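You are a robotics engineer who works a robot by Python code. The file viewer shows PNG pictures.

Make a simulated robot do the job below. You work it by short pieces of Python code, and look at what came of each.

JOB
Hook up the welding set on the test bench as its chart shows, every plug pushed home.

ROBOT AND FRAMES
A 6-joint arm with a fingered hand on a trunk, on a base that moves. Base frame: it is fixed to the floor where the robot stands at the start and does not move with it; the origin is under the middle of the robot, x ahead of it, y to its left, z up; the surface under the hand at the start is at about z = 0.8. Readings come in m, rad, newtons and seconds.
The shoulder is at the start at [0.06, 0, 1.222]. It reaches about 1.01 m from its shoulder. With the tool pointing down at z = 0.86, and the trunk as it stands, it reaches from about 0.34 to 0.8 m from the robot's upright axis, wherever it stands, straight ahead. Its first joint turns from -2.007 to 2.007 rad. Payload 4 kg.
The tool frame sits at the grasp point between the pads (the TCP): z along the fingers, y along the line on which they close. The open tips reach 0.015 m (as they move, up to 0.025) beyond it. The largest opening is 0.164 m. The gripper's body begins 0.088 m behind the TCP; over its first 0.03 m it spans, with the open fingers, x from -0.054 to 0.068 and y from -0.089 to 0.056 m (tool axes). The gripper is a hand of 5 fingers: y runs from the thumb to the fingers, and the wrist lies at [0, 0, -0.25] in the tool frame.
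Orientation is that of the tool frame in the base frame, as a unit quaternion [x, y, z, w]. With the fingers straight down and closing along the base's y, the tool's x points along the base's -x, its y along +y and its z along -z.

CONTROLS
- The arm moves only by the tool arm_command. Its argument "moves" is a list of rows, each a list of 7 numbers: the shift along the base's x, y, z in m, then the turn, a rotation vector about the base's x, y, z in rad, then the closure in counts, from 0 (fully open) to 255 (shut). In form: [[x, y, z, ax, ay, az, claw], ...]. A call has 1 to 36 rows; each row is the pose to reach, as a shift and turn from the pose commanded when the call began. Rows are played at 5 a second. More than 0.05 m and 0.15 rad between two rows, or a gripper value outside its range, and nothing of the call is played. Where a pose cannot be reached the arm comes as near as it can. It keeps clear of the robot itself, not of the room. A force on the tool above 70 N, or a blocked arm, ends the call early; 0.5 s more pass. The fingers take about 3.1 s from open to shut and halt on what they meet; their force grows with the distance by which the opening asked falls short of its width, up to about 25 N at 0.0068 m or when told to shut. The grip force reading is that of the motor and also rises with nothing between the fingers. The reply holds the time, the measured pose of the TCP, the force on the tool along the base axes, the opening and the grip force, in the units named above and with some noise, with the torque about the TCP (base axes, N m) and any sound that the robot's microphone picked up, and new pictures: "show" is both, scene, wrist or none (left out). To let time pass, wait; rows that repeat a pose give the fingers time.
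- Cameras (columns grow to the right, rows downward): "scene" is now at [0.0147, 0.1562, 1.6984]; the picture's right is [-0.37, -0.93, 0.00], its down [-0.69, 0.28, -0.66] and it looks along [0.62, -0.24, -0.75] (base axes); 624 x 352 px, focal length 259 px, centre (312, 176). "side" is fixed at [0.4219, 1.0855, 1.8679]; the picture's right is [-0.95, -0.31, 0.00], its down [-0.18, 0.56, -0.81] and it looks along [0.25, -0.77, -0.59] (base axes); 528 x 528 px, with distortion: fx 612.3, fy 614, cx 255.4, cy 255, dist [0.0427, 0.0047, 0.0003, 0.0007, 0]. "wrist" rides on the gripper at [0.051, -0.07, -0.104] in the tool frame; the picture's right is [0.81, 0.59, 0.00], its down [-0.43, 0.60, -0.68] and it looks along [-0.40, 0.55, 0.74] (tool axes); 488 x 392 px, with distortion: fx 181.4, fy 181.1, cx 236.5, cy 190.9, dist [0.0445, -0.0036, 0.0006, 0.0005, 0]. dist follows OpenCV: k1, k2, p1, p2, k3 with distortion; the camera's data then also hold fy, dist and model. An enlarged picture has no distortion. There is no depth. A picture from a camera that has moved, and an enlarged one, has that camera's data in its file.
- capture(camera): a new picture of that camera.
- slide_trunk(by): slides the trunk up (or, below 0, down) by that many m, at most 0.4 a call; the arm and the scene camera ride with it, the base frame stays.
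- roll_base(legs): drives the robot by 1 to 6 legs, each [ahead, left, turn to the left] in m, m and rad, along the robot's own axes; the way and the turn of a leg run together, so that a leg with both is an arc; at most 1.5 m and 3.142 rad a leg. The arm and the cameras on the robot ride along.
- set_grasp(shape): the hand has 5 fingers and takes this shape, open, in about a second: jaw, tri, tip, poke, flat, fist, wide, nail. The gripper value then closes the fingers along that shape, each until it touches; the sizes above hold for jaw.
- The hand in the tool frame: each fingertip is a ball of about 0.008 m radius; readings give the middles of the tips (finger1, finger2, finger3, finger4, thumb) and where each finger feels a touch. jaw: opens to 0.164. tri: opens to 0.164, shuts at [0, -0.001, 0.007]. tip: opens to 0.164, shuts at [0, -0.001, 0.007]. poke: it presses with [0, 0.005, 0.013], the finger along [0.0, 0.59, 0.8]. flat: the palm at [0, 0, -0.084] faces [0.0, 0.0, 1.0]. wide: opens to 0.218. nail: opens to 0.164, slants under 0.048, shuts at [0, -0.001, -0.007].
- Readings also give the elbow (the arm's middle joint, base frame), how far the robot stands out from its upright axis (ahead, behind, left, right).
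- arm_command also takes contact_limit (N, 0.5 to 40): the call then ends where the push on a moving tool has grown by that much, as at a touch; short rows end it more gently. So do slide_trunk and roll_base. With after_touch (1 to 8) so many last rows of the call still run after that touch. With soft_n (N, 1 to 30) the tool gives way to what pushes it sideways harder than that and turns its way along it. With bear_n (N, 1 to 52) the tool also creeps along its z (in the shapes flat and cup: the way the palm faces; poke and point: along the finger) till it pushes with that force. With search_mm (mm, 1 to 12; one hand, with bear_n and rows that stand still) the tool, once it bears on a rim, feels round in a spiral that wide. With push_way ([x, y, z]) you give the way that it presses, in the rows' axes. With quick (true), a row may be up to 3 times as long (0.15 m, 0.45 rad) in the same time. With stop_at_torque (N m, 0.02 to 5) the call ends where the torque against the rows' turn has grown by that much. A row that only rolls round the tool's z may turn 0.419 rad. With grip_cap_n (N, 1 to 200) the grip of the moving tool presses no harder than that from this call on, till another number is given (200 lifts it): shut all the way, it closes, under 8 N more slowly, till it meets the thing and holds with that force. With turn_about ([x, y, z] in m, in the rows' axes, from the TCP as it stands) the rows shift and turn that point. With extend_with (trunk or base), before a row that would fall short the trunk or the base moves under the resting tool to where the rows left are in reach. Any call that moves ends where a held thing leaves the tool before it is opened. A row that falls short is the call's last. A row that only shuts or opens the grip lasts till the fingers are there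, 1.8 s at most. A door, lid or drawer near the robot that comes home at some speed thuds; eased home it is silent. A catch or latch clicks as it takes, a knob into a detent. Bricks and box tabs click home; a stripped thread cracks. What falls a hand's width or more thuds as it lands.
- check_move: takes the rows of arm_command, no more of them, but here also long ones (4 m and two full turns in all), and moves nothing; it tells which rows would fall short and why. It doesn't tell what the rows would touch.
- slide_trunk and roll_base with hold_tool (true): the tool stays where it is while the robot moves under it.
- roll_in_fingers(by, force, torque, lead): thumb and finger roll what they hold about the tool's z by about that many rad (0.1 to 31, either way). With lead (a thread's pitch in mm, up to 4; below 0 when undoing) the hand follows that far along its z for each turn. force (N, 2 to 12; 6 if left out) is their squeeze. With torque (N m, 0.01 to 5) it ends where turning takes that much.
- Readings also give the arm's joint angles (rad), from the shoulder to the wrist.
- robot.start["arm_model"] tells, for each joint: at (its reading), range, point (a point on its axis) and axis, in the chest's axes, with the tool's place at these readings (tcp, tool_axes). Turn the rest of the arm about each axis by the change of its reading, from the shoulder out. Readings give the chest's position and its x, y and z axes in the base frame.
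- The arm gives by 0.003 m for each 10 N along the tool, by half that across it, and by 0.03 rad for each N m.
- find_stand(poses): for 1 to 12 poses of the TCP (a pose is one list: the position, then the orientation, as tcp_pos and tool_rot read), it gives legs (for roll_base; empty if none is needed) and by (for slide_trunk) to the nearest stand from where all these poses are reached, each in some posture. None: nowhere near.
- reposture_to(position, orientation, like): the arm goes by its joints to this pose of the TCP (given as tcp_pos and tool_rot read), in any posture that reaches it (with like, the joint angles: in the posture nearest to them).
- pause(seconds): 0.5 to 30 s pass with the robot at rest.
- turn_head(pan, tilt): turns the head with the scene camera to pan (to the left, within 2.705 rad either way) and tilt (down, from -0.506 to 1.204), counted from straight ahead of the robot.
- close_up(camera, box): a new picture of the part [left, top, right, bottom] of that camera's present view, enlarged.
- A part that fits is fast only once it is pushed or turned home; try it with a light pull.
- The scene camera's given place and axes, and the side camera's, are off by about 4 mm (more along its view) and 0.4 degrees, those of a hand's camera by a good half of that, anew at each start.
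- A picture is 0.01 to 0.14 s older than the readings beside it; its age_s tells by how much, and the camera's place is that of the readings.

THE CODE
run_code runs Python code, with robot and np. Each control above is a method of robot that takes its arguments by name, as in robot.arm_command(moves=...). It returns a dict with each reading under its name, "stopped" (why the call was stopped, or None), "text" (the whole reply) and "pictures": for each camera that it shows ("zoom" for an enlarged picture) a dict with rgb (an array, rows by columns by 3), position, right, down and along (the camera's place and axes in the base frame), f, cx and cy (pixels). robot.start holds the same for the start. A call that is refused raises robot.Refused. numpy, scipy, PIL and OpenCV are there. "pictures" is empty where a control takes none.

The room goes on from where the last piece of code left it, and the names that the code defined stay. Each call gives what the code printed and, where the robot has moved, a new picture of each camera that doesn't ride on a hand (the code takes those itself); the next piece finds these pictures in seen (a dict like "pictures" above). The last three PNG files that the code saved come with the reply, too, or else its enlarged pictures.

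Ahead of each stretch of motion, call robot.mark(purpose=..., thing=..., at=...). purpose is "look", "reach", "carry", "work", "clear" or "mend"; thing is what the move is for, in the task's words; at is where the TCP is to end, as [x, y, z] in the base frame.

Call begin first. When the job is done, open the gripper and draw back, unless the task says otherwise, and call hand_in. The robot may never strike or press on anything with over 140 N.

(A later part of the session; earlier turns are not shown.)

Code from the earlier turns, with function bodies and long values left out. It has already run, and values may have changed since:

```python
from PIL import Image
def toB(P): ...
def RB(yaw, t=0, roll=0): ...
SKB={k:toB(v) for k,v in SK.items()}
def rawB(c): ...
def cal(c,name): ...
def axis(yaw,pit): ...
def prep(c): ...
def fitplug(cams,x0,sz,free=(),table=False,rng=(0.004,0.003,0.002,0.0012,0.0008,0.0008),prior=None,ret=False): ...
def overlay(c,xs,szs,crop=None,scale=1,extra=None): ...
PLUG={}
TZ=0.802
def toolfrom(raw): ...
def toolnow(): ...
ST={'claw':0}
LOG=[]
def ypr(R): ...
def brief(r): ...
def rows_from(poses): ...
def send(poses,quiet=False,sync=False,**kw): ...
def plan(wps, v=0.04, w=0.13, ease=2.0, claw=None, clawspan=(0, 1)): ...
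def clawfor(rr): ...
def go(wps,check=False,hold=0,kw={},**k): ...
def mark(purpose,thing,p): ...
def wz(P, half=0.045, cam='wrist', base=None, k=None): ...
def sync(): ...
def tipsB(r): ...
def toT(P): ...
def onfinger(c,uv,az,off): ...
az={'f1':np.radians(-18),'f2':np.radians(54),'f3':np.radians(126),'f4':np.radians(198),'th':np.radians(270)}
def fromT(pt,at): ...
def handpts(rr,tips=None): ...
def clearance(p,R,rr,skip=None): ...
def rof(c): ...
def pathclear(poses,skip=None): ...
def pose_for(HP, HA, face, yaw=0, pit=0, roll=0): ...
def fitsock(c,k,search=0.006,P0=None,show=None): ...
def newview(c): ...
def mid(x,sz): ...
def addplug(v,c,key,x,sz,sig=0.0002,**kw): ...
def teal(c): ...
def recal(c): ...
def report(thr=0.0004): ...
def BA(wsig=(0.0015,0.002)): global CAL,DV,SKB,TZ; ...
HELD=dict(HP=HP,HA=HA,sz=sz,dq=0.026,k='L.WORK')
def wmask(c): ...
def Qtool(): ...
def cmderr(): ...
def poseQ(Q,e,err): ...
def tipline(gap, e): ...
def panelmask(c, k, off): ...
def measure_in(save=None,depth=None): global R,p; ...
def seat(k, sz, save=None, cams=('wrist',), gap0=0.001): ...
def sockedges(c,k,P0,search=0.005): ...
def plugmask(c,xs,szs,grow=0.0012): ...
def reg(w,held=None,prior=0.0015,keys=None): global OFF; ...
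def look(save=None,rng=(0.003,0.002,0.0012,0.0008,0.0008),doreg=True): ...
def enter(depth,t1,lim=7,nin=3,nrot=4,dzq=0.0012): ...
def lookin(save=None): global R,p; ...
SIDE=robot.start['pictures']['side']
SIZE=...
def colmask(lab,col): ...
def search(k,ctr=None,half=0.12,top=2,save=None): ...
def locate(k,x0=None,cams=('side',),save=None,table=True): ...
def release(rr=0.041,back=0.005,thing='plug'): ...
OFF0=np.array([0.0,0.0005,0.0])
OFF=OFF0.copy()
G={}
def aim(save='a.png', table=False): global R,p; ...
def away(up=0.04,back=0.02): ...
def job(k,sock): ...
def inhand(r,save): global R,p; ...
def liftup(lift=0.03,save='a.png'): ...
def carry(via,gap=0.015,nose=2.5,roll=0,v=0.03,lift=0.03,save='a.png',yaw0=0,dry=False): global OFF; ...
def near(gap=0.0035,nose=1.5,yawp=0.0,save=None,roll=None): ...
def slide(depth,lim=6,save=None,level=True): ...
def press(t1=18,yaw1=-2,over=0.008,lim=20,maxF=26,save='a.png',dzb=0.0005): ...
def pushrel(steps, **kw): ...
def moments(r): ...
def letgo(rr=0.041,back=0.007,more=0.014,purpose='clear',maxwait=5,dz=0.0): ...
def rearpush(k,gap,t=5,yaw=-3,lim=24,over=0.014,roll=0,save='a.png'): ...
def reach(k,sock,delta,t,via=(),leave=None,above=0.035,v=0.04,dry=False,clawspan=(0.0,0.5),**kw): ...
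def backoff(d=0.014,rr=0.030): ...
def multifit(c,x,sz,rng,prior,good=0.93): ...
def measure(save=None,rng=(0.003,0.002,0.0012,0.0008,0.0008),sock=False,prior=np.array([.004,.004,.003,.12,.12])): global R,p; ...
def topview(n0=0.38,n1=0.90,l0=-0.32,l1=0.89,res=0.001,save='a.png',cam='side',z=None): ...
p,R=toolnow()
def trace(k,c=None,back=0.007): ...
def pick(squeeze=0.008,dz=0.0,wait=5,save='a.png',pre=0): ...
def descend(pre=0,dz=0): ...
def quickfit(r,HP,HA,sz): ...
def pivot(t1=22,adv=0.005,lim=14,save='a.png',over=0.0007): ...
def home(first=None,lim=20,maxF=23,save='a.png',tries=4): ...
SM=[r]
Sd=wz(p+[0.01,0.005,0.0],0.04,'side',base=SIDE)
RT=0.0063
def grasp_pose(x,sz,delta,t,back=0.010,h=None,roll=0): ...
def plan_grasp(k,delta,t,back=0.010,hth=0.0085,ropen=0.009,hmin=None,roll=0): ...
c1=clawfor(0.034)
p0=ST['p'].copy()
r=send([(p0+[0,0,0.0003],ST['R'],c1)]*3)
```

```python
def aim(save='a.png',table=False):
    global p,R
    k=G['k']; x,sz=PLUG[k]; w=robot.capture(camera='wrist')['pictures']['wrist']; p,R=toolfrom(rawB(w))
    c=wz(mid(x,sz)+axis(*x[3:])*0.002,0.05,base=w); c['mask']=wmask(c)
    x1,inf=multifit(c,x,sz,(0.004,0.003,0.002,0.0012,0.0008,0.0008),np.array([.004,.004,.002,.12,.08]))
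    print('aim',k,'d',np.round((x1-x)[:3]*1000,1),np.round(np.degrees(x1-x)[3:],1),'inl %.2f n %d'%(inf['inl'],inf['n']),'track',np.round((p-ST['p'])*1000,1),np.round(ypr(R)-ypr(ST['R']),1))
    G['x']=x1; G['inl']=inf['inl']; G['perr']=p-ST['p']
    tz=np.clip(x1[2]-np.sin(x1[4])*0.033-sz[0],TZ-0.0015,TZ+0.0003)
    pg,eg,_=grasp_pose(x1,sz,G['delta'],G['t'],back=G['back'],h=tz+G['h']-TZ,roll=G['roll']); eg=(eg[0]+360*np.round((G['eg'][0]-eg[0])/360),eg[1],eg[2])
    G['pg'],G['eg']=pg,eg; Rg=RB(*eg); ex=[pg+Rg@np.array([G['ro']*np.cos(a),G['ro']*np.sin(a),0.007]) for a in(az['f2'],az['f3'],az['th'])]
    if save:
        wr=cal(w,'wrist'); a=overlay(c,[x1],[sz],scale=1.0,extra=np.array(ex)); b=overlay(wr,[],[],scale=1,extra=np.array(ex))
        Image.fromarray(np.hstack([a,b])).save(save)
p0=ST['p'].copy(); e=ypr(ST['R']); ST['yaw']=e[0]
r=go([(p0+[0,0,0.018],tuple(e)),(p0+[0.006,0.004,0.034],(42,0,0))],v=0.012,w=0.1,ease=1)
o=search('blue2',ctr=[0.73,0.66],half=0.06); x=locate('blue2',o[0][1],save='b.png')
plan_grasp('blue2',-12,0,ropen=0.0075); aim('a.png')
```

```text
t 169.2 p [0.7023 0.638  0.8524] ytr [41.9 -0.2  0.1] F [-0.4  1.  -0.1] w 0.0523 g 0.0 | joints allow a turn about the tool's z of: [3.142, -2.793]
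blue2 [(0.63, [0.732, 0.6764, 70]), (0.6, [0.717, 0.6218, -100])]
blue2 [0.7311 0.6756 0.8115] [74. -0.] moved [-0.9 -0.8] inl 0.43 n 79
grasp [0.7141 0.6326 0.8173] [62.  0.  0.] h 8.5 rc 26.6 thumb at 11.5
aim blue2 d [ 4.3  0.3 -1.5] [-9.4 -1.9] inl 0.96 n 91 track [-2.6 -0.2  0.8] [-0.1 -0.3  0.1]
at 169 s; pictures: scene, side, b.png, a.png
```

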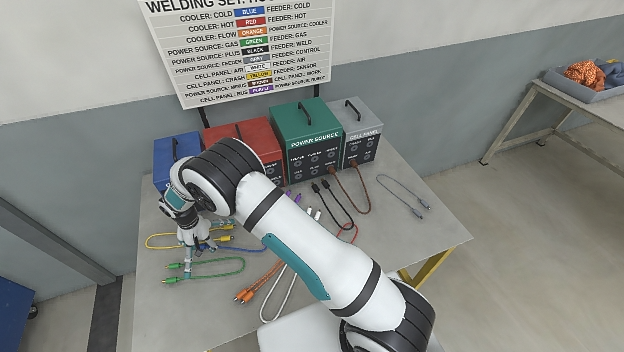

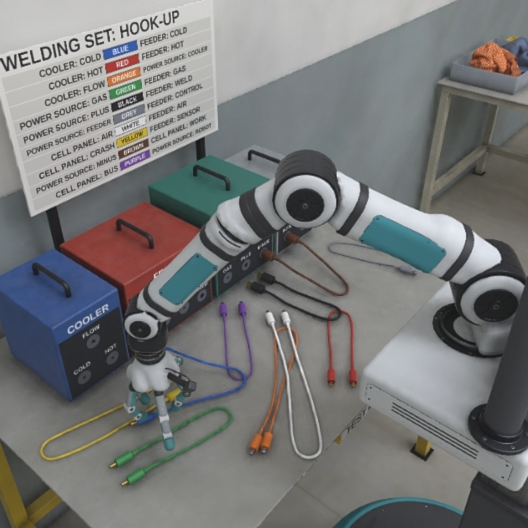

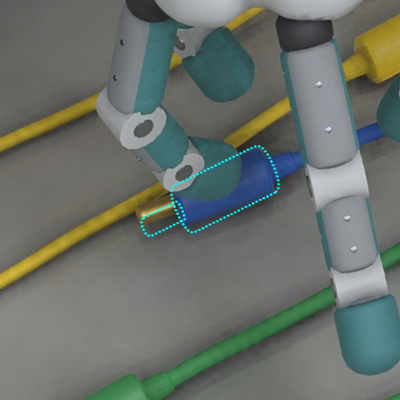

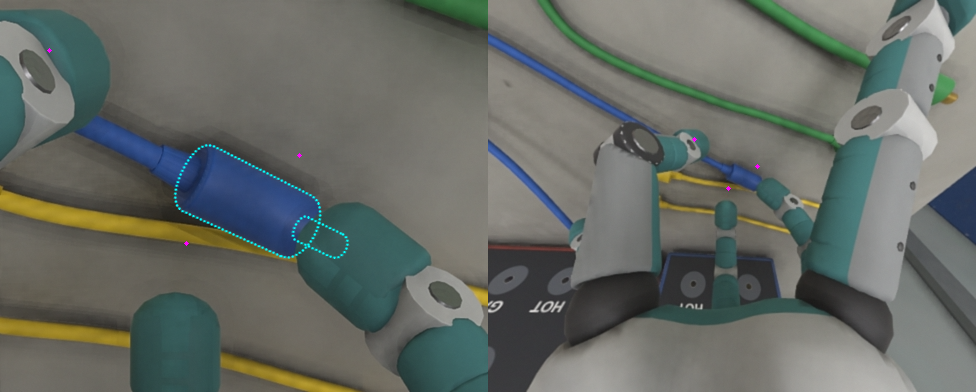

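```python
PLUG['blue2']=(G['x'],SIZE['hose']); plan_grasp('blue2',-7,0,ropen=0.0075,back=0.011); aim(None); trace('blue2',c=wz(G['x'][:3]-axis(G['x'][3],0)*0.05,0.06,'side',base=SIDE))
pg=G['pg']-G['perr']*0.7; Rg=RB(*G['eg']); left=Rg[:,0]*[1,1,0]; c=ST['claw']; p0=ST['p'].copy(); e0=ypr(ST['R']); mark('reach',G['thing'],pg+left*0.011)
poses=[]
for u in(0.33,0.66,1): poses.append((p0+(pg+left*0.002+[0,0,0.024]-p0)*u,RB(e0[0]+(G['eg'][0]-e0[0])*u,0,0),c))
for s_,h in((0.002,0.018),(0.003,0.012),(0.005,0.007),(0.008,0.0055),(0.011,0.004),(0.012,0.0015),(0.011,0.0003)): poses.append((pg+left*s_+[0,0,h],Rg,c))
r=send(poses,contact_limit=4); ST['yaw']=G['eg'][0]
PLUG['blue2']=(G['x']+np.r_[left*0.006,0,0],SIZE['hose']); aim('a.png'); print(toT(G['x'][:3]),axis(*G['x'][3:])@R,G['pg']-p,G['eg'])
```

```text
grasp [0.7137 0.6364 0.8173] [57.5  0.   0. ] h 8.5 rc 26.2 thumb at 6.7
aim blue2 d [-0.2 -0.1  0.2] [ 0. -0.] inl 0.97 n 92 track [-2.6 -0.2  0.8] [-0.1 -0.3  0.1]
lead offset (left +) behind Q: {42: -1.2}
t 171.8 p [0.7057 0.6423 0.8171] ytr [57.6 -0.1 -0.1] F [-0.2 -0.3  0.9] w 0.0525 g 0.1 | joints allow a turn about the tool's z of: [3.316, -2.618]
aim blue2 d [0.2 0.1 0.6] [4.7 0.4] inl 0.93 n 96 track [ 1.  -0.1  0. ] [-0.  -0.1 -0. ]
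[0.0001 0.0437 0.006 ] [0.2031 0.9788 0.0257] [ 0.005  -0.0043  0.0006] (np.float64(62.266084892433454), 0, 0)
at 172 s; pictures: scene, side, a.png
```

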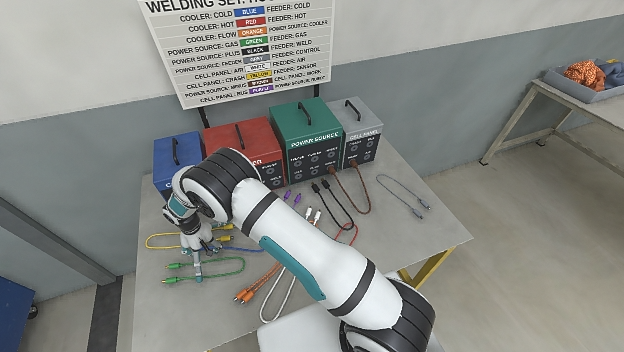

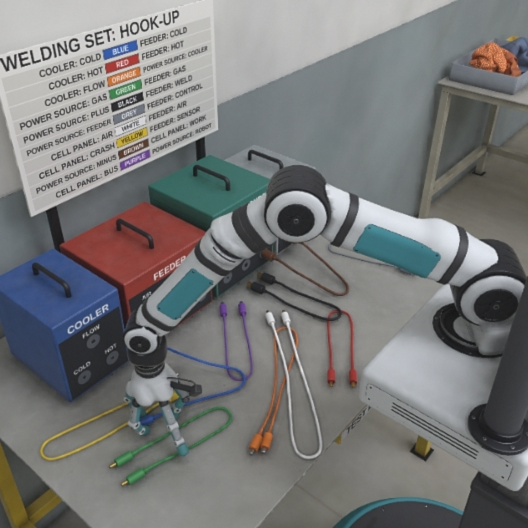

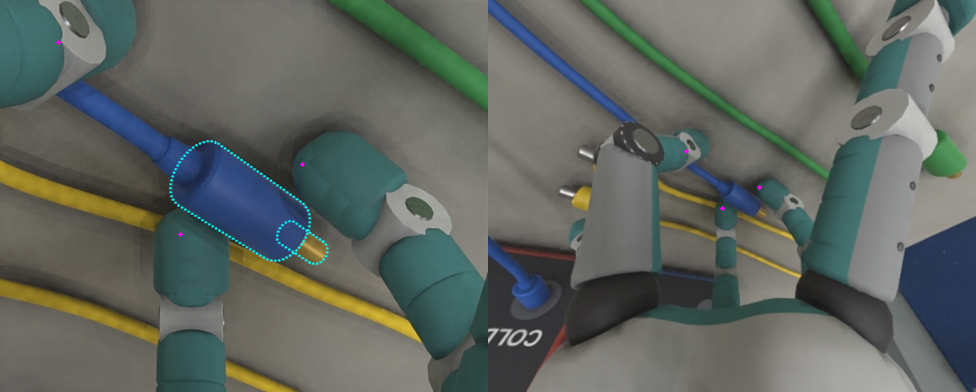

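```python
def grip(shift=np.zeros(3),rr=None,cap=6,save='a.png',hold=3):
    sz=PLUG[G['k']][1]; rr=(sz[0]+RT)/0.5878-0.0052 if rr is None else rr
    c1=clawfor(rr); p0=ST['p'].copy()
    r=send([(p0+shift*0.5+[0,0,0.0002],ST['R'],c1),(p0+shift+[0,0,0.0004],ST['R'],c1)]+[(p0+shift+[0,0,0.0004+0.0001*i],ST['R'],c1) for i in range(1,hold)],grip_cap_n=cap); print(r['fingertips'][1:3],r['fingertips'][4])
    if not('touch' in r and all(t is not None for t in r['touch'][1:3])): print('NO GRIP'); return r
    inhand(r,save); tips=np.array(r['fingertips'])[1:3]; rear=HELD['HP']-HELD['HA']*sz[1]
    print('axis below tips %.1f'%((Qtool()[2]-tips[:,2].mean())*1000),'tips from rear',np.round((tips-rear)@HELD['HA']*1000,1)); return r
G['delta']=-12
r=grip(shift=-left*0.004+Rg[:,1]*0.001)
```

```text
t 173.2 p [0.7107 0.6404 0.8196] ytr [57.6 -0.  -0.2] F [-0.1  0.4  1. ] w 0.0288 g 5.9 | touch: [-, [0.0093, 0.0164, 0.0073], [-0.0091, 0.0145, 0.0072], [-0.102, -0.0353, 0.0022], -] ; joints allow a turn about the tool's z of: [3.316, -2.618]
[[0.0154, 0.0134, 0.0056], [-0.0156, 0.0159, 0.0062]] [0.0001, -0.0184, 0.0037]
hand [ 3.2 34.3  5.8] [ 0.221  0.975 -0.027] | inl 0.89 n 55 | yaw/pit [70.3  1.3]
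dq 20.2 Q [-1.2 14.6  6.3]
axis below tips 0.4 tips from rear [17.3 12.8]
at 174 s; pictures: scene, side, a.png
```

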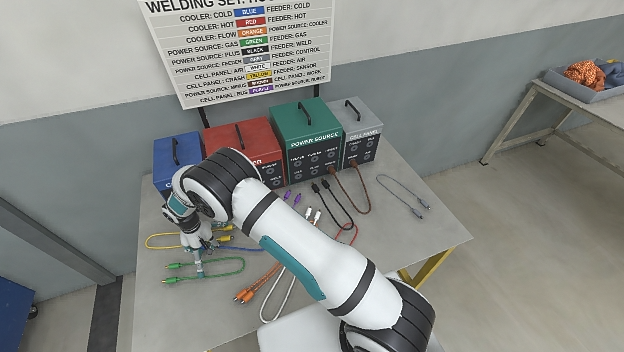

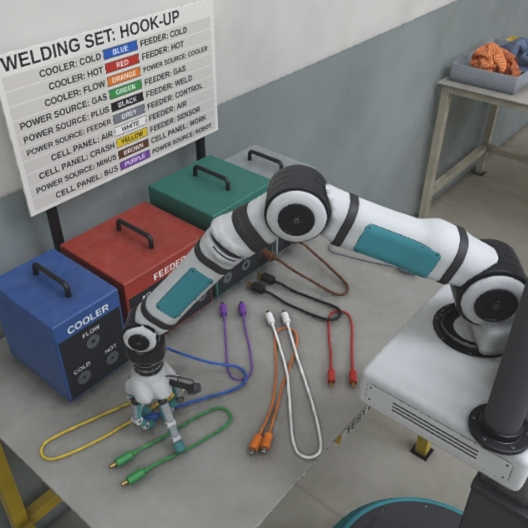

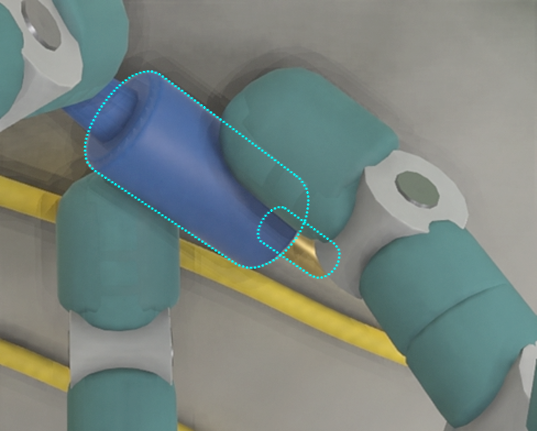

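```python
mark('mend',G['thing'],ST['p'])
c1=clawfor(0.033); p0=ST['p'].copy()
r=send([(p0+[0,0,-0.0003],ST['R'],c1),(p0+[0,0,-0.0006],ST['R'],c1),(p0+[0,0,-0.001],ST['R'],c1)]); print(r['fingertips'][1:3])
p,R=toolnow(); PLUG['blue2']=(fromT(np.array([0.005,0.043,0.008]),np.array([0.22,0.975,0])),SIZE['hose']); plan_grasp('blue2',-10,0,ropen=0.007,back=0.0085); aim('a.png'); print(toT(G['x'][:3]),axis(*G['x'][3:])@R,(G['pg']-p)@R,G['eg'])
```

```text
t 175.3 p [0.7093 0.6416 0.8181] ytr [57.6 -0.1 -0.1] F [-0.5  0.8  0.2] w 0.049 g 0.2 | joints allow a turn about the tool's z of: [3.316, -2.618]
[[0.0189, 0.0269, 0.0069], [-0.0182, 0.0269, 0.0073]]
grasp [0.7087 0.6352 0.8173] [60.3  0.   0. ] h 8.5 rc 26.4 thumb at 9.5
aim blue2 d [ 1.2 -2.7  0.6] [-1.6 -1.1] inl 0.98 n 90 track [-0.6 -1.3  1.4] [ 0.1 -0.1 -0.1]
[0.0025 0.0414 0.0074] [0.1936 0.9809 0.0194] [-0.0031 -0.006   0.0009] (np.float64(58.7675422180462), 0, 0)
at 175 s; pictures: scene, side, a.png
```

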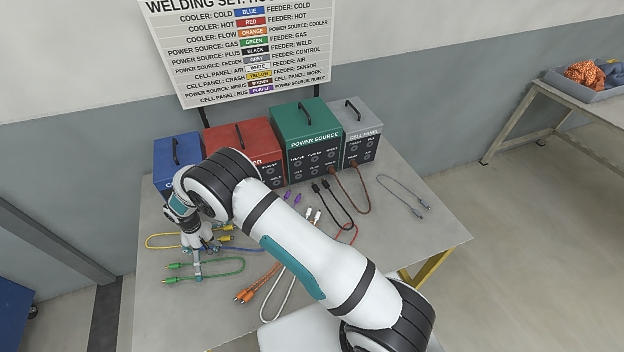

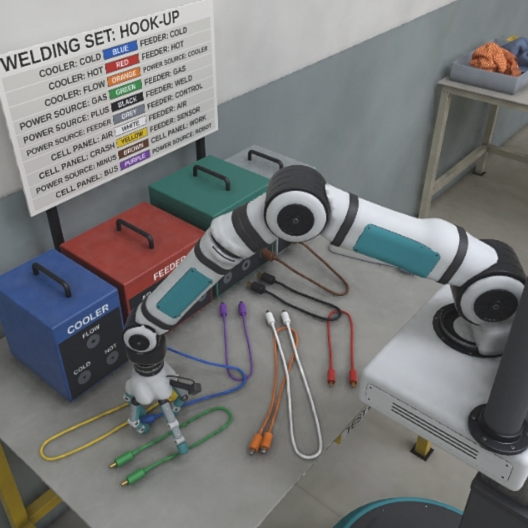

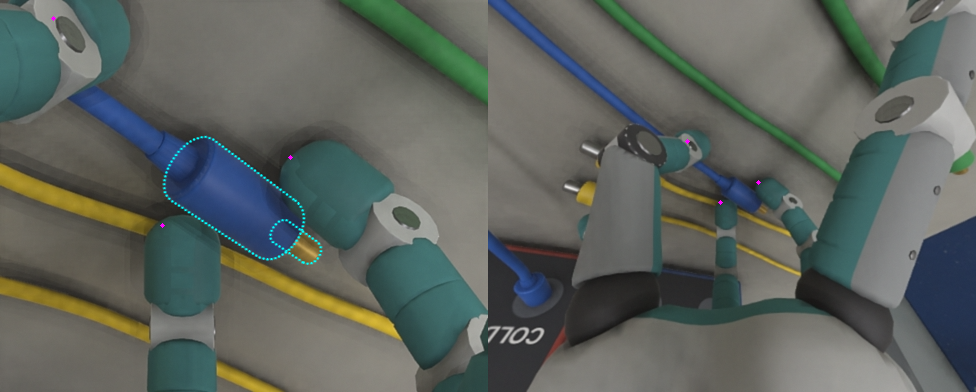

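```python
import inspect
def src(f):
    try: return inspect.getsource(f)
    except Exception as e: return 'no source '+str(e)
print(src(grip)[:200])
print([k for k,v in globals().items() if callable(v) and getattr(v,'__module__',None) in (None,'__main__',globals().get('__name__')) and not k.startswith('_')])
print(G.keys())
print({k:v for k,v in G.items() if k not in ()})
print(ST)
import time
```

```text
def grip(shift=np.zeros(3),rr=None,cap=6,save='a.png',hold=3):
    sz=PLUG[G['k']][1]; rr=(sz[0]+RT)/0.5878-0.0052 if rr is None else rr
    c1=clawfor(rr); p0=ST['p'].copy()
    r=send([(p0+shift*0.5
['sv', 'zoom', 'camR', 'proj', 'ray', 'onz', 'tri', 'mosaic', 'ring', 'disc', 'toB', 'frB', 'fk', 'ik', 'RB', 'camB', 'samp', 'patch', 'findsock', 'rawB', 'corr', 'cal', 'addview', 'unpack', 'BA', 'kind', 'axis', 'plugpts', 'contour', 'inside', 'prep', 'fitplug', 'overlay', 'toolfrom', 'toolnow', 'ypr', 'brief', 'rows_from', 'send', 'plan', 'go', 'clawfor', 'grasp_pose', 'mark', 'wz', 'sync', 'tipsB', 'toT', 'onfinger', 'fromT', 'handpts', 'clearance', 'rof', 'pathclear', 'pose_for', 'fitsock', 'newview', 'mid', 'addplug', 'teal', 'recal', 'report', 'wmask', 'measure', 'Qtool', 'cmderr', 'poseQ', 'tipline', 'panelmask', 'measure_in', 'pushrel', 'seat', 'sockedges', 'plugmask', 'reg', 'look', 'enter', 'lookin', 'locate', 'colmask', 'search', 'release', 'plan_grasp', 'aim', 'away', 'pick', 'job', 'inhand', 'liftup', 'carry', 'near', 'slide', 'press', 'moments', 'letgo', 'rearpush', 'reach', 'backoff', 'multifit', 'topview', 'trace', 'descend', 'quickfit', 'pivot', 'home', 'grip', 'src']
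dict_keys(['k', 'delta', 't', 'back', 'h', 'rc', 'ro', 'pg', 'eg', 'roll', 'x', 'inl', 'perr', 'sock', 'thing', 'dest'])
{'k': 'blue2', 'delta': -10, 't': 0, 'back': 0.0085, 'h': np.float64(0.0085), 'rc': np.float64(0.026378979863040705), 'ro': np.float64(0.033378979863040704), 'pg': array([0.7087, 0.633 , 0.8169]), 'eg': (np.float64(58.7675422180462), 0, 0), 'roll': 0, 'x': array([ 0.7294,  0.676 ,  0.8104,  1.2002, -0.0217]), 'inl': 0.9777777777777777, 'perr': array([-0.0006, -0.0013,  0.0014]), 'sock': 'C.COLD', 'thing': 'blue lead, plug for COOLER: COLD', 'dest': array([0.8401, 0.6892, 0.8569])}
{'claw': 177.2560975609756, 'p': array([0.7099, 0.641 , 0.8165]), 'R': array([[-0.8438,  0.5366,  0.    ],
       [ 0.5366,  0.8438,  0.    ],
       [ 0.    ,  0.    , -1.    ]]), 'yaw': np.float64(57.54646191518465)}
at 175 s; pictures: none, as the robot has not moved
```

```python
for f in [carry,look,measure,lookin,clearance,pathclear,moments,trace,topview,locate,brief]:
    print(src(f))
aim('a.png')
```

```text
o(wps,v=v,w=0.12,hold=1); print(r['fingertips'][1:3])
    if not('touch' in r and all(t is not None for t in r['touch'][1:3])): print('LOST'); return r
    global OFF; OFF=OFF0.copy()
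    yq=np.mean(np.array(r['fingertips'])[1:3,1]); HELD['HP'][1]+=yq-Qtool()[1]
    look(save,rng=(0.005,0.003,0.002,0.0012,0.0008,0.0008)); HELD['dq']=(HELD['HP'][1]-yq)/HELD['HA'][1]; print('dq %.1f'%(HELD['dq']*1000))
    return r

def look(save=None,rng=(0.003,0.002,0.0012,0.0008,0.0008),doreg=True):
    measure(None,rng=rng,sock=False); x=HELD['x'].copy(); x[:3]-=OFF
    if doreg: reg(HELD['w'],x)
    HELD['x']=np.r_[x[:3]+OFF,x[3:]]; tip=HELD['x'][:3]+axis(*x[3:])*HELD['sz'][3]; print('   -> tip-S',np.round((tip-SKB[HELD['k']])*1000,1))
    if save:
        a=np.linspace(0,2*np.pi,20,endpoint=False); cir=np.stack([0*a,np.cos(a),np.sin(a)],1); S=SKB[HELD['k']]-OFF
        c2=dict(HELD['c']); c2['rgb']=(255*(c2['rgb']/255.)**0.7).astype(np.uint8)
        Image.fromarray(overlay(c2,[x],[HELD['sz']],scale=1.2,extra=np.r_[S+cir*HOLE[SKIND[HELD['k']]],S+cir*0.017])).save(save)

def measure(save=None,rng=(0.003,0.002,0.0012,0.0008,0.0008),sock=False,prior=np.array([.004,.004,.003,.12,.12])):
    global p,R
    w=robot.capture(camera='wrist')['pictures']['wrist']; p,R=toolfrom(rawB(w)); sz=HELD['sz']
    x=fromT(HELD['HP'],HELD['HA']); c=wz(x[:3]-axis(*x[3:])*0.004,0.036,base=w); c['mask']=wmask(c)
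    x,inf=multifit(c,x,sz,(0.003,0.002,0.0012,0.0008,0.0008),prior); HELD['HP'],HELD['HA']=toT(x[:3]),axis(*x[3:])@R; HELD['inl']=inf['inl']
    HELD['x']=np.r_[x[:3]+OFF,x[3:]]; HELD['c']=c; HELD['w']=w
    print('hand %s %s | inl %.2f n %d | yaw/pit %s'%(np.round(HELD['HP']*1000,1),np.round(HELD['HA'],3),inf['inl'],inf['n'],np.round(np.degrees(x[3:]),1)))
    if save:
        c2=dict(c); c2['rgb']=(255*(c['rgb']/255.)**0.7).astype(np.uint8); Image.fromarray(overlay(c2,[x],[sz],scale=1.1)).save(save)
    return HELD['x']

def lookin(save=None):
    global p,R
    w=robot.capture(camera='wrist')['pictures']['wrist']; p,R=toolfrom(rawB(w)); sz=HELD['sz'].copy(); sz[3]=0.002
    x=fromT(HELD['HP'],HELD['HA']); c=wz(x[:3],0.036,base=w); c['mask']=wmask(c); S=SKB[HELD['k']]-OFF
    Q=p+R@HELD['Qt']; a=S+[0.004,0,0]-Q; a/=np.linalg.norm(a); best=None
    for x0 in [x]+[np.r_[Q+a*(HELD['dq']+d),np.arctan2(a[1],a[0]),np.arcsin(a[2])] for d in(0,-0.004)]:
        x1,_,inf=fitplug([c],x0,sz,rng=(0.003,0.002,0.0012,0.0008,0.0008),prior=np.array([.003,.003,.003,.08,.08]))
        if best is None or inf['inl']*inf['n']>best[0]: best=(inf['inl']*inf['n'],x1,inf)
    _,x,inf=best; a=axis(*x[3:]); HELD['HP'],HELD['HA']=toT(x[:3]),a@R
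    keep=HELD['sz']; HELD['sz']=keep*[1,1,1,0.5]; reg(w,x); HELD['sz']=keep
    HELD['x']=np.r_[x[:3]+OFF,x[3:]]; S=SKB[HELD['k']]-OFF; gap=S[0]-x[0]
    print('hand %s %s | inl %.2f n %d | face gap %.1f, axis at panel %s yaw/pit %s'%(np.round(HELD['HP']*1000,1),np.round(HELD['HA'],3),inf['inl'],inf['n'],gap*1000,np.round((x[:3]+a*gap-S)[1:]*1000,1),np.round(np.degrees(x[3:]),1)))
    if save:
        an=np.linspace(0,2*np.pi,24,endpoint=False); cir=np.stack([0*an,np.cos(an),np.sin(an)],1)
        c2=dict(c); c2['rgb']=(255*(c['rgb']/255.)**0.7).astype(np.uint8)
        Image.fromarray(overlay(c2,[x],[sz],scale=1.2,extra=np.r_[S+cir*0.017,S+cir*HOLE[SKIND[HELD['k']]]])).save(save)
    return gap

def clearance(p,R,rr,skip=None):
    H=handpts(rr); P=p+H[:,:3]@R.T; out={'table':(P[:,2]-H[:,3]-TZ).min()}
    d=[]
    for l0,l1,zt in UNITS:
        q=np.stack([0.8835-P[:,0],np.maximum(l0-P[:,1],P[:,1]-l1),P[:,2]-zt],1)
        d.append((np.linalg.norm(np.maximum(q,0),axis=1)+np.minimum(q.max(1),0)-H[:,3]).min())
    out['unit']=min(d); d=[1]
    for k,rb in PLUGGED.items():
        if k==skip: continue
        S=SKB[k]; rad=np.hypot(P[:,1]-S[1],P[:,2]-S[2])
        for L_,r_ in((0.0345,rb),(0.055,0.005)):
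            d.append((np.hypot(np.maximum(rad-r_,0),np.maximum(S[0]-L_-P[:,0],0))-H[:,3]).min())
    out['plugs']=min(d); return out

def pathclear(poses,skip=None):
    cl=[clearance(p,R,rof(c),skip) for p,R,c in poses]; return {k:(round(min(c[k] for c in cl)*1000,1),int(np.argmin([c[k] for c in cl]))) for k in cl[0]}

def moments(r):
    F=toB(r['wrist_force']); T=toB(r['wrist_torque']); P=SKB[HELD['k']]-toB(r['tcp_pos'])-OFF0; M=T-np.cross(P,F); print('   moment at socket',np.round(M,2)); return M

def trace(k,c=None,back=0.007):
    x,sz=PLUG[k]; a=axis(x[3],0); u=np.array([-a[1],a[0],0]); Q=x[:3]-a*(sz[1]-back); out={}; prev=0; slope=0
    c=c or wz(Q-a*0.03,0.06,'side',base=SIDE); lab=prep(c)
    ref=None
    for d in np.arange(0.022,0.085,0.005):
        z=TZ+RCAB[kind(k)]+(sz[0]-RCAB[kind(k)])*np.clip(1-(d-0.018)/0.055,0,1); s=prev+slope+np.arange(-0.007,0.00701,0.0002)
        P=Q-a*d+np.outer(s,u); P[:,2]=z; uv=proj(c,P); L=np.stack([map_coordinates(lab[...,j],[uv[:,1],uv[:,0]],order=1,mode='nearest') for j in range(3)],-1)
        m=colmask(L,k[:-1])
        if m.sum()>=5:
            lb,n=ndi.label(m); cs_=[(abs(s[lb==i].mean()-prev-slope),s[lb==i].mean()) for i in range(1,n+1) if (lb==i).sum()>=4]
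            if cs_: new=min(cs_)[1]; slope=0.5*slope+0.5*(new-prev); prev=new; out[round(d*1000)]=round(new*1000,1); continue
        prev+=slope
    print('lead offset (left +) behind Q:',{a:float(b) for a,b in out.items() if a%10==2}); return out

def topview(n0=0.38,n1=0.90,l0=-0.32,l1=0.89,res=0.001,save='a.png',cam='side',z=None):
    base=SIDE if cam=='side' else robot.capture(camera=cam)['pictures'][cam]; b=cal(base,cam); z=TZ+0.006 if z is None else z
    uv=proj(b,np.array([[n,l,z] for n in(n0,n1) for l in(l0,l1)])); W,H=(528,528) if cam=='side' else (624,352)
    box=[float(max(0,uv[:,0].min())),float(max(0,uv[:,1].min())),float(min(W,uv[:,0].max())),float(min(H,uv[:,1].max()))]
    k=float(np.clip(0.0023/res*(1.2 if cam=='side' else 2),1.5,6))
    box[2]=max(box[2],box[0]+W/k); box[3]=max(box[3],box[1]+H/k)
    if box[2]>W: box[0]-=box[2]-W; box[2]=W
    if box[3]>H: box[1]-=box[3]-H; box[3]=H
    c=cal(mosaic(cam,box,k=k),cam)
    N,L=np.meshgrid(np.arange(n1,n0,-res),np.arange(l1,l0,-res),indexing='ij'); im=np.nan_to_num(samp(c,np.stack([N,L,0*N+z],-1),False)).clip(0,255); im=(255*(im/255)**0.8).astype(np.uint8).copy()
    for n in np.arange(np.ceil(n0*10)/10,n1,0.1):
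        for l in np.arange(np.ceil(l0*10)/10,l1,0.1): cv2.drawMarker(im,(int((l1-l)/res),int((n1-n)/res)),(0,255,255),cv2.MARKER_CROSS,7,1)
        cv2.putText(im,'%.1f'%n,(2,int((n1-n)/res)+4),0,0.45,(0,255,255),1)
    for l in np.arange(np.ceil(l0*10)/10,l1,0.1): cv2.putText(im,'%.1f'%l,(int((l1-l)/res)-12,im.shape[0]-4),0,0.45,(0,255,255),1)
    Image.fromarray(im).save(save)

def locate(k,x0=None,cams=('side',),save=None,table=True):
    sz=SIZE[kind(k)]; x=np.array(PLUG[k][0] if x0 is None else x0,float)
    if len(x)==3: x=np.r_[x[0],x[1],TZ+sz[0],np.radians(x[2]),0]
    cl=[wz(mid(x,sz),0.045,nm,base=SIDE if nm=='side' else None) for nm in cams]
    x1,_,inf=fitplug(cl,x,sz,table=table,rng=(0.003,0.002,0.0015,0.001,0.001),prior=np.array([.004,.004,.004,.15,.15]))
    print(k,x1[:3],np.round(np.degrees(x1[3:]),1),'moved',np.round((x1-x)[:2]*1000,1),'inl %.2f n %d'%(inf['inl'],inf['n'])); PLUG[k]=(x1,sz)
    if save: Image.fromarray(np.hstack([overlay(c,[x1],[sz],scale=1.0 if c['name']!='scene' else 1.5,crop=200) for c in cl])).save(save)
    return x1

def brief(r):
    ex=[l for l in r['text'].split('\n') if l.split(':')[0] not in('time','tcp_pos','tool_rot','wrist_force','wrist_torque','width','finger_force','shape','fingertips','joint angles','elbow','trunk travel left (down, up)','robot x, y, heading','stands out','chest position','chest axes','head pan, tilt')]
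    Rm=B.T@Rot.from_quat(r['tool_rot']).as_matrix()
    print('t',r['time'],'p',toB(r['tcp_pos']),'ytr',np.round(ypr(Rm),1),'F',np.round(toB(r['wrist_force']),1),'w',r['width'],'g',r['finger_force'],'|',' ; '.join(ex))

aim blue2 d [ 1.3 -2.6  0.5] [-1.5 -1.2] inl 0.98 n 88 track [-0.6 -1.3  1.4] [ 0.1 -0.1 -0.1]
at 175 s; pictures: a.png
```

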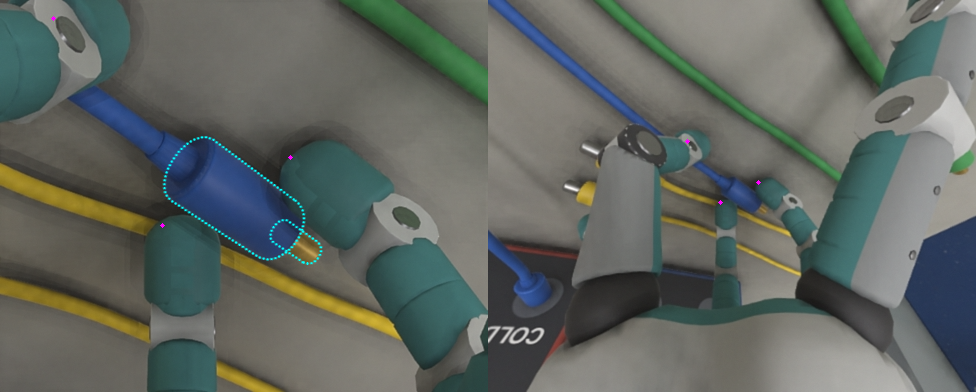

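```python
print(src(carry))
p,R=toolnow(); print(p,ypr(R)); print('pg',G['pg'],G['eg']); print('corr tool',np.round((G['pg']-p)@R*1000,1))
x=G['x']; print('face in tool',np.round(toT(x[:3])*1000,1),np.round(axis(*x[3:])@R,3))
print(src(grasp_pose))
topview(0.45,0.90,0.40,0.89,0.0007)
```

```text
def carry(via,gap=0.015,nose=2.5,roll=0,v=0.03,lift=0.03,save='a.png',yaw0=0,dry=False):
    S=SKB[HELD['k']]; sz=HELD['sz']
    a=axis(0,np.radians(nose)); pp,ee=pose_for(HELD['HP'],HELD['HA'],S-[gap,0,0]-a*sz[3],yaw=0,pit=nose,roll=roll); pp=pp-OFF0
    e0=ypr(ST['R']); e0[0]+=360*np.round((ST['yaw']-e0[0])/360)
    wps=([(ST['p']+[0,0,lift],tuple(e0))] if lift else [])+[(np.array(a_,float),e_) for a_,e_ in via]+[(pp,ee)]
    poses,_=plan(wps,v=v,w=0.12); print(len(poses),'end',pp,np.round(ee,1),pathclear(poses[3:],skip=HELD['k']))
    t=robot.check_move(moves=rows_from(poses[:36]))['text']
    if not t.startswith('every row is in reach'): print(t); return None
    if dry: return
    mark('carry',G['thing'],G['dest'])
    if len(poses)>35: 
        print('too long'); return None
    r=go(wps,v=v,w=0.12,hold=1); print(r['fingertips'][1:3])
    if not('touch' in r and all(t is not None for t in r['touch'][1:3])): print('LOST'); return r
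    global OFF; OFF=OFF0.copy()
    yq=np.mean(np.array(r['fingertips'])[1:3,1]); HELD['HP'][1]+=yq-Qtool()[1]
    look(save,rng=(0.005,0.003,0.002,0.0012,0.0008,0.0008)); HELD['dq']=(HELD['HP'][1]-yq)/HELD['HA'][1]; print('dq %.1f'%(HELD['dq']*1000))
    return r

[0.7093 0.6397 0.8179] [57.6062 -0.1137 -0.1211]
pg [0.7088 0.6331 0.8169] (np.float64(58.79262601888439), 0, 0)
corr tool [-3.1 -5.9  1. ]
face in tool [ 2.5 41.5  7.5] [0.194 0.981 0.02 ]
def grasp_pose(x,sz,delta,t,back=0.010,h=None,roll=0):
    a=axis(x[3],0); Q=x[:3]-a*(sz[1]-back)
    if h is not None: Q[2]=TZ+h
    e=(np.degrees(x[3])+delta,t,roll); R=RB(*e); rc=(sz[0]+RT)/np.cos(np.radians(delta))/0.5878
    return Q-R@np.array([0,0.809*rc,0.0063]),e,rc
at 175 s; pictures: a.png
```

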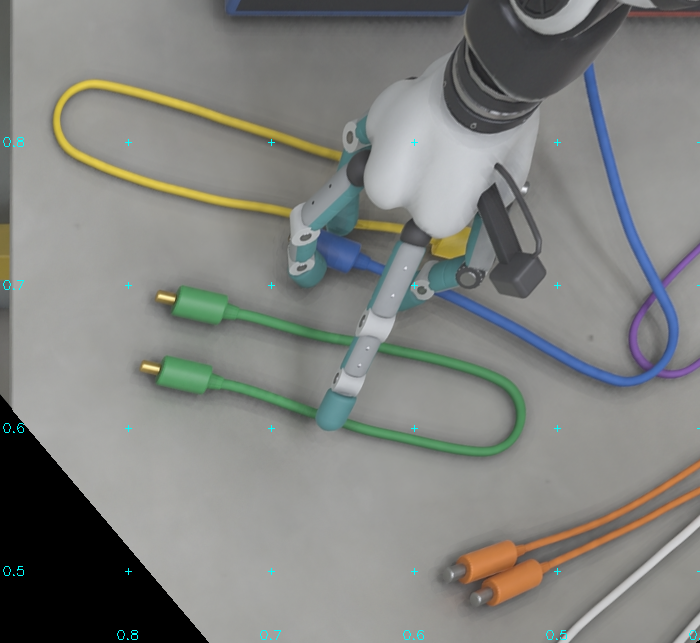

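```python
mark('reach',G['thing'],G['pg'])
d=R@np.array([-0.0024,-0.0059,0.0003]); p0=ST['p'].copy()
r=send([(p0+d*0.6,ST['R'],ST['claw']),(p0+d,ST['R'],ST['claw'])],contact_limit=4); print(r['fingertips'][1:3])
r=grip(shift=R@np.array([-0.0006,0,0.0004]),cap=6)
```

```text
t 176.1 p [0.7085 0.6334 0.8176] ytr [57.6 -0.1 -0.1] F [-0.4 -0.8  0.8] w 0.0492 g 0.1 | joints allow a turn about the tool's z of: [3.316, -2.618]
[[0.0191, 0.0263, 0.0081], [-0.0182, 0.0269, 0.0073]]
t 178.0 p [0.7087 0.635  0.8182] ytr [57.6 -0.  -0.2] F [ 0.1 -0.8  2.3] w 0.0252 g 0.0 | touch: [-, [0.0088, 0.0182, 0.0084], [-0.0099, 0.0166, 0.0092], -, -] ; joints allow a turn about the tool's z of: [3.316, -2.618]
[[0.015, 0.0153, 0.0069], [-0.015, 0.0186, 0.0076]] [0.0003, -0.0213, 0.0064]
hand [ 4.5 43.5  7.9] [ 0.224  0.975 -0.012] | inl 0.98 n 50 | yaw/pit [70.5  0.5]
dq 27.2 Q [-1.5 17.   8.2]
axis below tips 1.0 tips from rear [9.9 6.4]
at 178 s; pictures: scene, side, a.png
```

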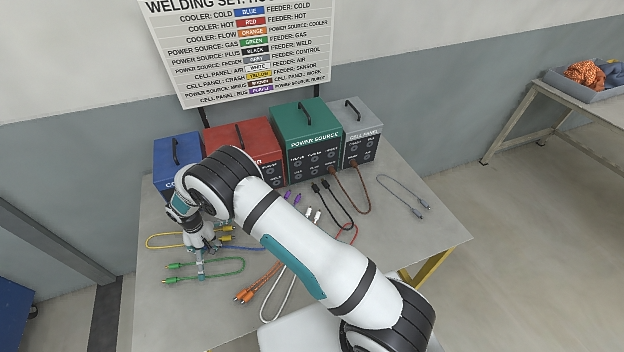

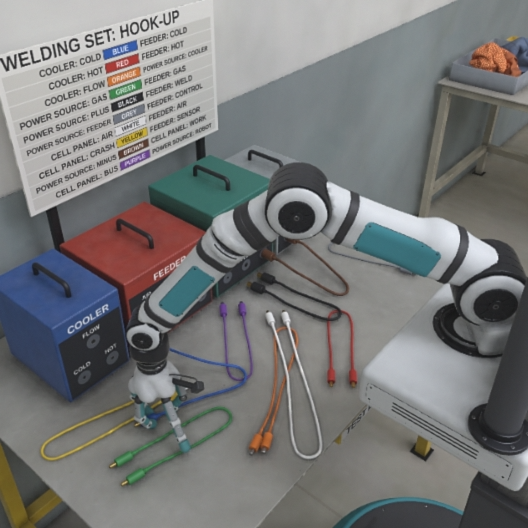

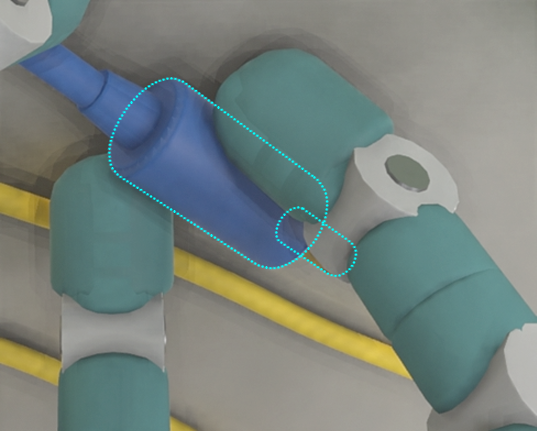

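```python
r=robot.pause(seconds=0.5); print(r['text']); print(ST['claw'],rof(ST['claw']))
carry([((0.725,0.655,0.865),(40,3,0)),((0.765,0.685,0.866),(5,8,0))],nose=9,gap=0.012,dry=True)
```

```text
time: 178.6
tcp_pos: [0.8953, 0.3217, 0.8182]
tool_rot: [0.458, 0.889, -0.001, 0.001]
wrist_force: [0.4, -0.1, 2.1]
mean force: [0.25, -0.44, 2.47]
wrist_torque: [0.02, -0.01, 0.0]
width: 0.0241
finger_force: 0.1
shape: tri
fingertips: [[0.1098, -0.0357, -0.0089], [0.0141, 0.0177, 0.0064], [-0.0149, 0.0178, 0.0086], [-0.1123, -0.0371, -0.0114], [0.0005, -0.0217, 0.0081]]
touch: [-, [0.0091, 0.0182, 0.0087], [-0.0104, 0.0173, 0.0091], -, -]
joint angles: [-0.607, 1.045, 0.0, 1.435, -0.003, 0.66, -0.393]
elbow: [0.6207, 0.2575, 1.364]
trunk travel left (down, up): [-0.75, 0.24]
robot x, y, heading: [0.2455, 0.2095, -0.381]
stands out: [0.646, 0.314, 0.411, 0.309]
chest position: [0.2506, 0.2108, 1.2216]
chest axes: [[0.9273, -0.3743, -0.0016], [0.3743, 0.9273, -0.0021], [0.0023, 0.0014, 1.0]]
head pan, tilt: [-0.377, 0.843]
215.26284035552163 0.0207782238856754
14 end [0.8153 0.6943 0.8561] [-13.1   8.5   0. ] {'table': (np.float64(35.1), 10), 'unit': (np.float64(14.8), 10), 'plugs': (np.float64(54.7), 0)}
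at 179 s; pictures: scene, side
```

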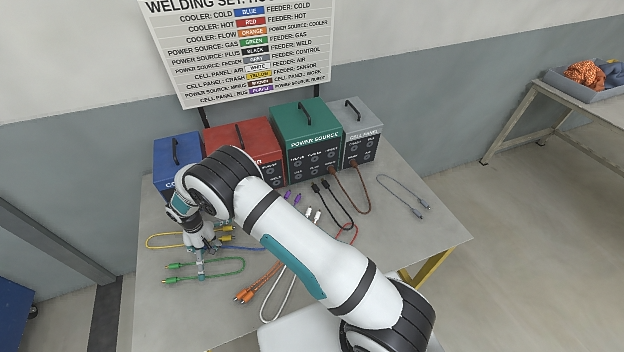

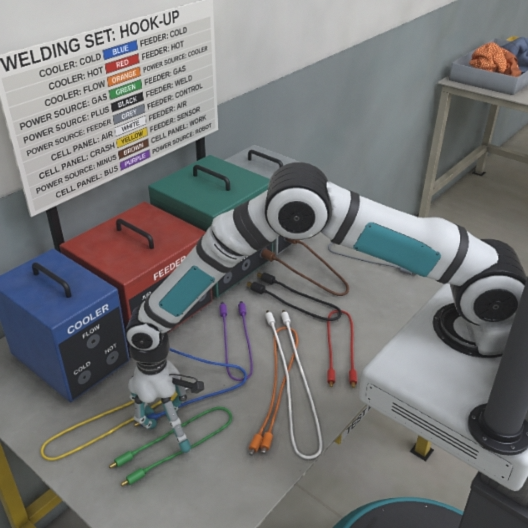

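```python
for r_ in LOG[-75:]:
    if 'touch' in r_ and r_['touch'][1] is not None or 'snap' in r_['text']:
        ft=np.array(r_['fingertips']); print(r_['time'],'z %.3f'%r_['tcp_pos'][2],'g',r_['finger_force'],'w',r_['width'],'gap %.1f'%(np.linalg.norm(ft[1]-ft[2])*1000),np.round(ft[1]*1000,1),np.round(ft[2]*1000,1),np.round(toB(r_['wrist_force']),1),'snap' in r_['text'])
```

```text
14.1 z 0.819 g 0.0 w 0.0479 gap 39.5 [20.2 30.9  8.6] [-19.3  29.4   8.5] [-0.   0.1 -0.6] False
16.8 z 0.866 g 0.1 w 0.0414 gap 38.3 [19.3 23.6  7.4] [-19.   22.8   7. ] [ 0.2 -0.4 -1.4] False
21.9 z 0.862 g 0.1 w 0.0404 gap 35.4 [17.4 22.   7. ] [-18.   23.2   7.1] [ 0.1 -0.8 -0.7] False
23.4 z 0.858 g 0.1 w 0.0405 gap 35.7 [17.7 22.8  6.5] [-18.   23.2   7.1] [-0.6 -0.8  0.3] False
25.5 z 0.858 g 0.0 w 0.0391 gap 35.0 [17.  22.2  7. ] [-18.   21.7   7.2] [-2.1  0.3 -1.8] False
27.0 z 0.857 g 0.0 w 0.0395 gap 35.3 [17.3 22.4  7.6] [-18.   21.7   7.2] [-3.  -1.6 -5.4] False
29.3 z 0.857 g 0.1 w 0.0388 gap 35.2 [16.2 20.1  5.8] [-19.  19.   6.] [-11.4   0.8  -3.5] False
30.8 z 0.856 g 0.1 w 0.0397 gap 34.5 [15.4 19.   6.1] [-19.1  17.9   6.1] [-17.   -0.7  -1. ] False
31.9 z 0.855 g 0.1 w 0.0372 gap 33.8 [15.4 19.   6.1] [-18.4  19.2   6.5] [-24.8   0.2  -2.4] False
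33.0 z 0.852 g 0.1 w 0.0415 gap 35.2 [17.2 20.2  5.6] [-18.   20.1   6.1] [-30.1  -1.2  -2.1] True
34.7 z 0.855 g 0.1 w 0.041 gap 36.3 [18.5 31.7  9.1] [-17.7  28.9   7.8] [-5.4 -2.  -3.5] False
36.4 z 0.857 g 0.1 w 0.0392 gap 34.0 [17.1 26.8  7.7] [-16.9  25.1   7.8] [12.9 -1.4 -5.5] False
39.5 z 0.855 g 0.1 w 0.0401 gap 36.5 [18.9 19.4  6.3] [-16.6  27.6   7.4] [-3.9 -1.  -0.3] False
41.1 z 0.854 g 0.0 w 0.0405 gap 35.3 [15.7 26.6  8.2] [-19.4  22.7   7.2] [-0.6  0.3 -1.7] False
45.0 z 0.855 g 0.1 w 0.0398 gap 34.8 [17.8 21.9  6.6] [-17.   22.2   6.2] [ 0.8 -0.7  0. ] False
46.5 z 0.854 g 0.0 w 0.0392 gap 34.8 [16.7 20.8  6.4] [-18.1  22.1   7.1] [-2.3 -0.4 -0.1] False
48.0 z 0.850 g 0.1 w 0.0404 gap 36.1 [16.6 19.4  6.3] [-19.5  18.3   5.5] [-5.2 -1.1 -2.8] False
49.6 z 0.852 g 0.0 w 0.0396 gap 35.2 [15.9 20.8  4.8] [-19.1  16.9   4.6] [-14.   -0.7  -3. ] False
51.0 z 0.851 g 0.0 w 0.0401 gap 36.5 [16.6 21.6  6.6] [-19.7  18.2   6.2] [-15.1  -1.3  -0.9] True
52.2 z 0.850 g 0.1 w 0.0763 gap 35.2 [18.5 43.8  5.8] [-16.7  44.3   5.7] [-9.8 -1.2 -5.1] False
70.5 z 0.820 g 0.0 w 0.0421 gap 39.2 [19.8 27.5  7.2] [-19.4  26.3   7.7] [-1.4  0.7  5. ] False
75.6 z 0.860 g 0.1 w 0.0408 gap 34.8 [17.3 22.6  7.1] [-17.5  23.6   7.3] [-0.1 -0.7 -0.1] False
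77.6 z 0.857 g 0.0 w 0.0409 gap 35.3 [17.3 22.6  7.1] [-18.   23.9   7.5] [ 0.8 -0.  -1. ] False
79.3 z 0.860 g 0.1 w 0.0384 gap 34.3 [16.7 23.5  6.5] [-17.6  23.2   7. ] [-3.8 -1.1 -1.2] False
81.6 z 0.854 g 0.1 w 0.0395 gap 35.3 [15.9 20.1  5.3] [-19.3  16.9   4.9] [-15.   -1.   -1.1] False
82.7 z 0.853 g 0.0 w 0.0396 gap 35.4 [16.3 20.3  6. ] [-19.   17.8   4.5] [-21.1   0.7   0.2] False
83.8 z 0.854 g 0.0 w 0.0402 gap 35.7 [15.8 23.   6.6] [-19.7  19.3   6.2] [-21.9   1.9  -0.3] False
84.9 z 0.854 g 0.2 w 0.0413 gap 36.6 [16.2 23.9  6.9] [-20.4  22.5   6.8] [-22.8   0.8   2. ] False
86.2 z 0.854 g 0.0 w 0.0404 gap 35.3 [16.4 23.1  6.7] [-18.9  22.2   7.1] [-20.8  -0.6  -0.2] False
88.5 z 0.858 g 0.0 w 0.0637 gap 33.1 [17.3 36.   6.2] [-15.8  34.7   6.5] [0.8 1.1 2.9] False
93.7 z 0.863 g 0.0 w 0.0316 gap 28.9 [13.6 15.1  5.5] [-15.3  15.5   5.7] [-8.9  0.4  0.9] False
94.8 z 0.863 g 0.2 w 0.0297 gap 30.1 [14.8 15.8  6.2] [-15.3  15.5   5.7] [-14.8   0.9   4.4] False
95.9 z 0.863 g 0.1 w 0.0301 gap 30.2 [15.6 17.5  6.7] [-14.6  17.3   5.5] [-19.9   1.    4.7] True
97.0 z 0.861 g 0.0 w 0.0486 gap 29.1 [14.9 30.4  6.7] [-14.1  32.    6. ] [-12.7   1.1   1.9] False
105.6 z 0.821 g 0.0 w 0.0255 gap 28.1 [14.4 18.4  8.1] [-13.6  16.7   9.4] [-1.1 -1.6  4.8] False
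121.0 z 0.806 g 0.2 w 0.0261 gap 30.3 [15.1 16.  -7.8] [-15.2  16.2  -7. ] [ 0.4 -0.6  2.6] False
132.9 z 0.820 g 0.0 w 0.0296 gap 30.6 [16.5 19.2  8.5] [-14.1  18.7   7.2] [ 0.9 -0.5  4.7] False
142.2 z 0.818 g 0.0 w 0.0244 gap 28.2 [12.4  6.1  2.2] [-14.3  14.5   5.7] [1.1 0.3 0.1] False
143.5 z 0.818 g 0.0 w 0.0293 gap 29.8 [14.7 21.4  7.7] [-15.   19.9   6.8] [-0.3  0.2  1.7] False
144.2 z 0.817 g 0.1 w 0.0282 gap 30.1 [14.5 18.5  8.1] [-15.6  18.1   7.5] [ 0.9 -0.6  0.4] False
148.3 z 0.856 g 0.1 w 0.0293 gap 28.1 [14.2 17.3  7.6] [-13.9  17.8   6.4] [-0.7  0.2 -1.2] False
150.2 z 0.856 g 0.0 w 0.029 gap 28.1 [14.2 17.3  7.6] [-13.9  17.8   6.4] [-1.2  0.1 -0.5] False
151.7 z 0.855 g 0.1 w 0.0283 gap 28.1 [14.2 17.3  7.6] [-13.9  17.8   6.4] [-1.5 -0.3 -1.4] False
153.8 z 0.855 g 0.0 w 0.0288 gap 27.0 [12.9 16.8  6.2] [-14.1  17.7   6.4] [-4.8 -0.7 -2.4] False
155.3 z 0.855 g 0.1 w 0.0292 gap 27.4 [13.4 15.4  6. ] [-14.   15.6   5.7] [-9.5  0.7 -1.8] True
157.6 z 0.856 g 0.0 w 0.052 gap 28.7 [15.2 33.4  7.5] [-13.5  32.2   6.4] [-0.7  2.4 -0.1] False
165.0 z 0.817 g 5.1 w 0.0305 gap 28.5 [14.1 15.7  5.1] [-14.4  17.    5.8] [1.  0.4 0.3] False
165.6 z 0.819 g 4.9 w 0.03 gap 27.8 [14.1 15.7  5.1] [-13.7  16.5   4.8] [ 0.2 -0.  -0.9] False
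166.0 z 0.819 g 5.6 w 0.03 gap 27.8 [14.1 15.7  5.1] [-13.7  16.5   4.8] [-0.5  0.2 -0.2] False
173.2 z 0.820 g 5.9 w 0.0288 gap 31.1 [15.4 13.4  5.6] [-15.6  15.9   6.2] [-0.1  0.4  1. ] False
178.0 z 0.818 g 0.0 w 0.0252 gap 30.2 [15.  15.3  6.9] [-15.   18.6   7.6] [ 0.1 -0.8  2.3] False
at 179 s; pictures: none, as the robot has not moved
```

```python
def carry(via,gap=0.015,nose=2.5,roll=0,v=0.03,lift=0.03,save='a.png',dry=False,w=0.12):
    global OFF
    S=SKB[HELD['k']]; sz=HELD['sz']
    a=axis(0,np.radians(nose)); pp,ee=pose_for(HELD['HP'],HELD['HA'],S-[gap,0,0]-a*sz[3],yaw=0,pit=nose,roll=roll); pp=pp-OFF0
    e0=ypr(ST['R']); e0[0]+=360*np.round((ST['yaw']-e0[0])/360)
    wps=([(ST['p']+[0,0,lift],tuple(e0))] if lift else [])+[(np.array(a_,float),e_) for a_,e_ in via]+[(pp,ee)]
    poses,_=plan(wps,v=v,w=w); print(len(poses),'end',pp,np.round(ee,1),pathclear(poses[3:],skip=HELD['k']))
    t=robot.check_move(moves=rows_from(poses[:36]))['text']
    if not t.startswith('every row is in reach'): print(t); return None
    if dry: return
    if len(poses)>35: 
        print('too long'); return None
    mark('carry',G['thing'],G['dest'])
    r=go(wps,v=v,w=w,hold=1,kw=dict(grip_cap_n=200)); print(r['fingertips'][1:3])
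    if not('touch' in r and all(t is not None for t in r['touch'][1:3])): print('LOST'); return r
    OFF=OFF0.copy()
    yq=np.mean(np.array(r['fingertips'])[1:3,1]); HELD['HP'][1]+=yq-Qtool()[1]
    look(save,rng=(0.005,0.003,0.002,0.0012,0.0008,0.0008)); HELD['dq']=(HELD['HP'][1]-yq)/HELD['HA'][1]; print('dq %.1f'%(HELD['dq']*1000))
    return r
r=carry([((0.725,0.655,0.865),(40,3,0)),((0.765,0.685,0.866),(5,8,0))],nose=9,gap=0.012,v=0.025,w=0.10)
```

```text
16 end [0.8153 0.6943 0.8561] [-13.1   8.5   0. ] {'table': (np.float64(35.1), 12), 'unit': (np.float64(14.8), 12), 'plugs': (np.float64(52.0), 0)}
t 182.5 p [0.8142 0.6941 0.8563] ytr [-12.8   8.6  -0.2] F [ 1.  -1.  -0.1] w 0.0246 g 0.1 | touch: [-, [0.0099, 0.0178, 0.0075], [-0.0094, 0.0173, 0.0084], -, -] ; joints allow a turn about the tool's z of: [1.92, -3.84]
[[0.0141, 0.0177, 0.0064], [-0.0143, 0.0173, 0.0069]]
hand [ 3.4 43.8  7. ] [ 0.161  0.987 -0.013] | inl 0.96 n 50 | yaw/pit [-3.5  9.3]
OFF [-1.  -0.5 -0.6] sd [1.4 0.9 0.8] {'C.COLD': (24, 0.02)}
   -> tip-S [-12.4  -2.4   1.8]
dq 26.7
at 182 s; pictures: scene, side, a.png
```

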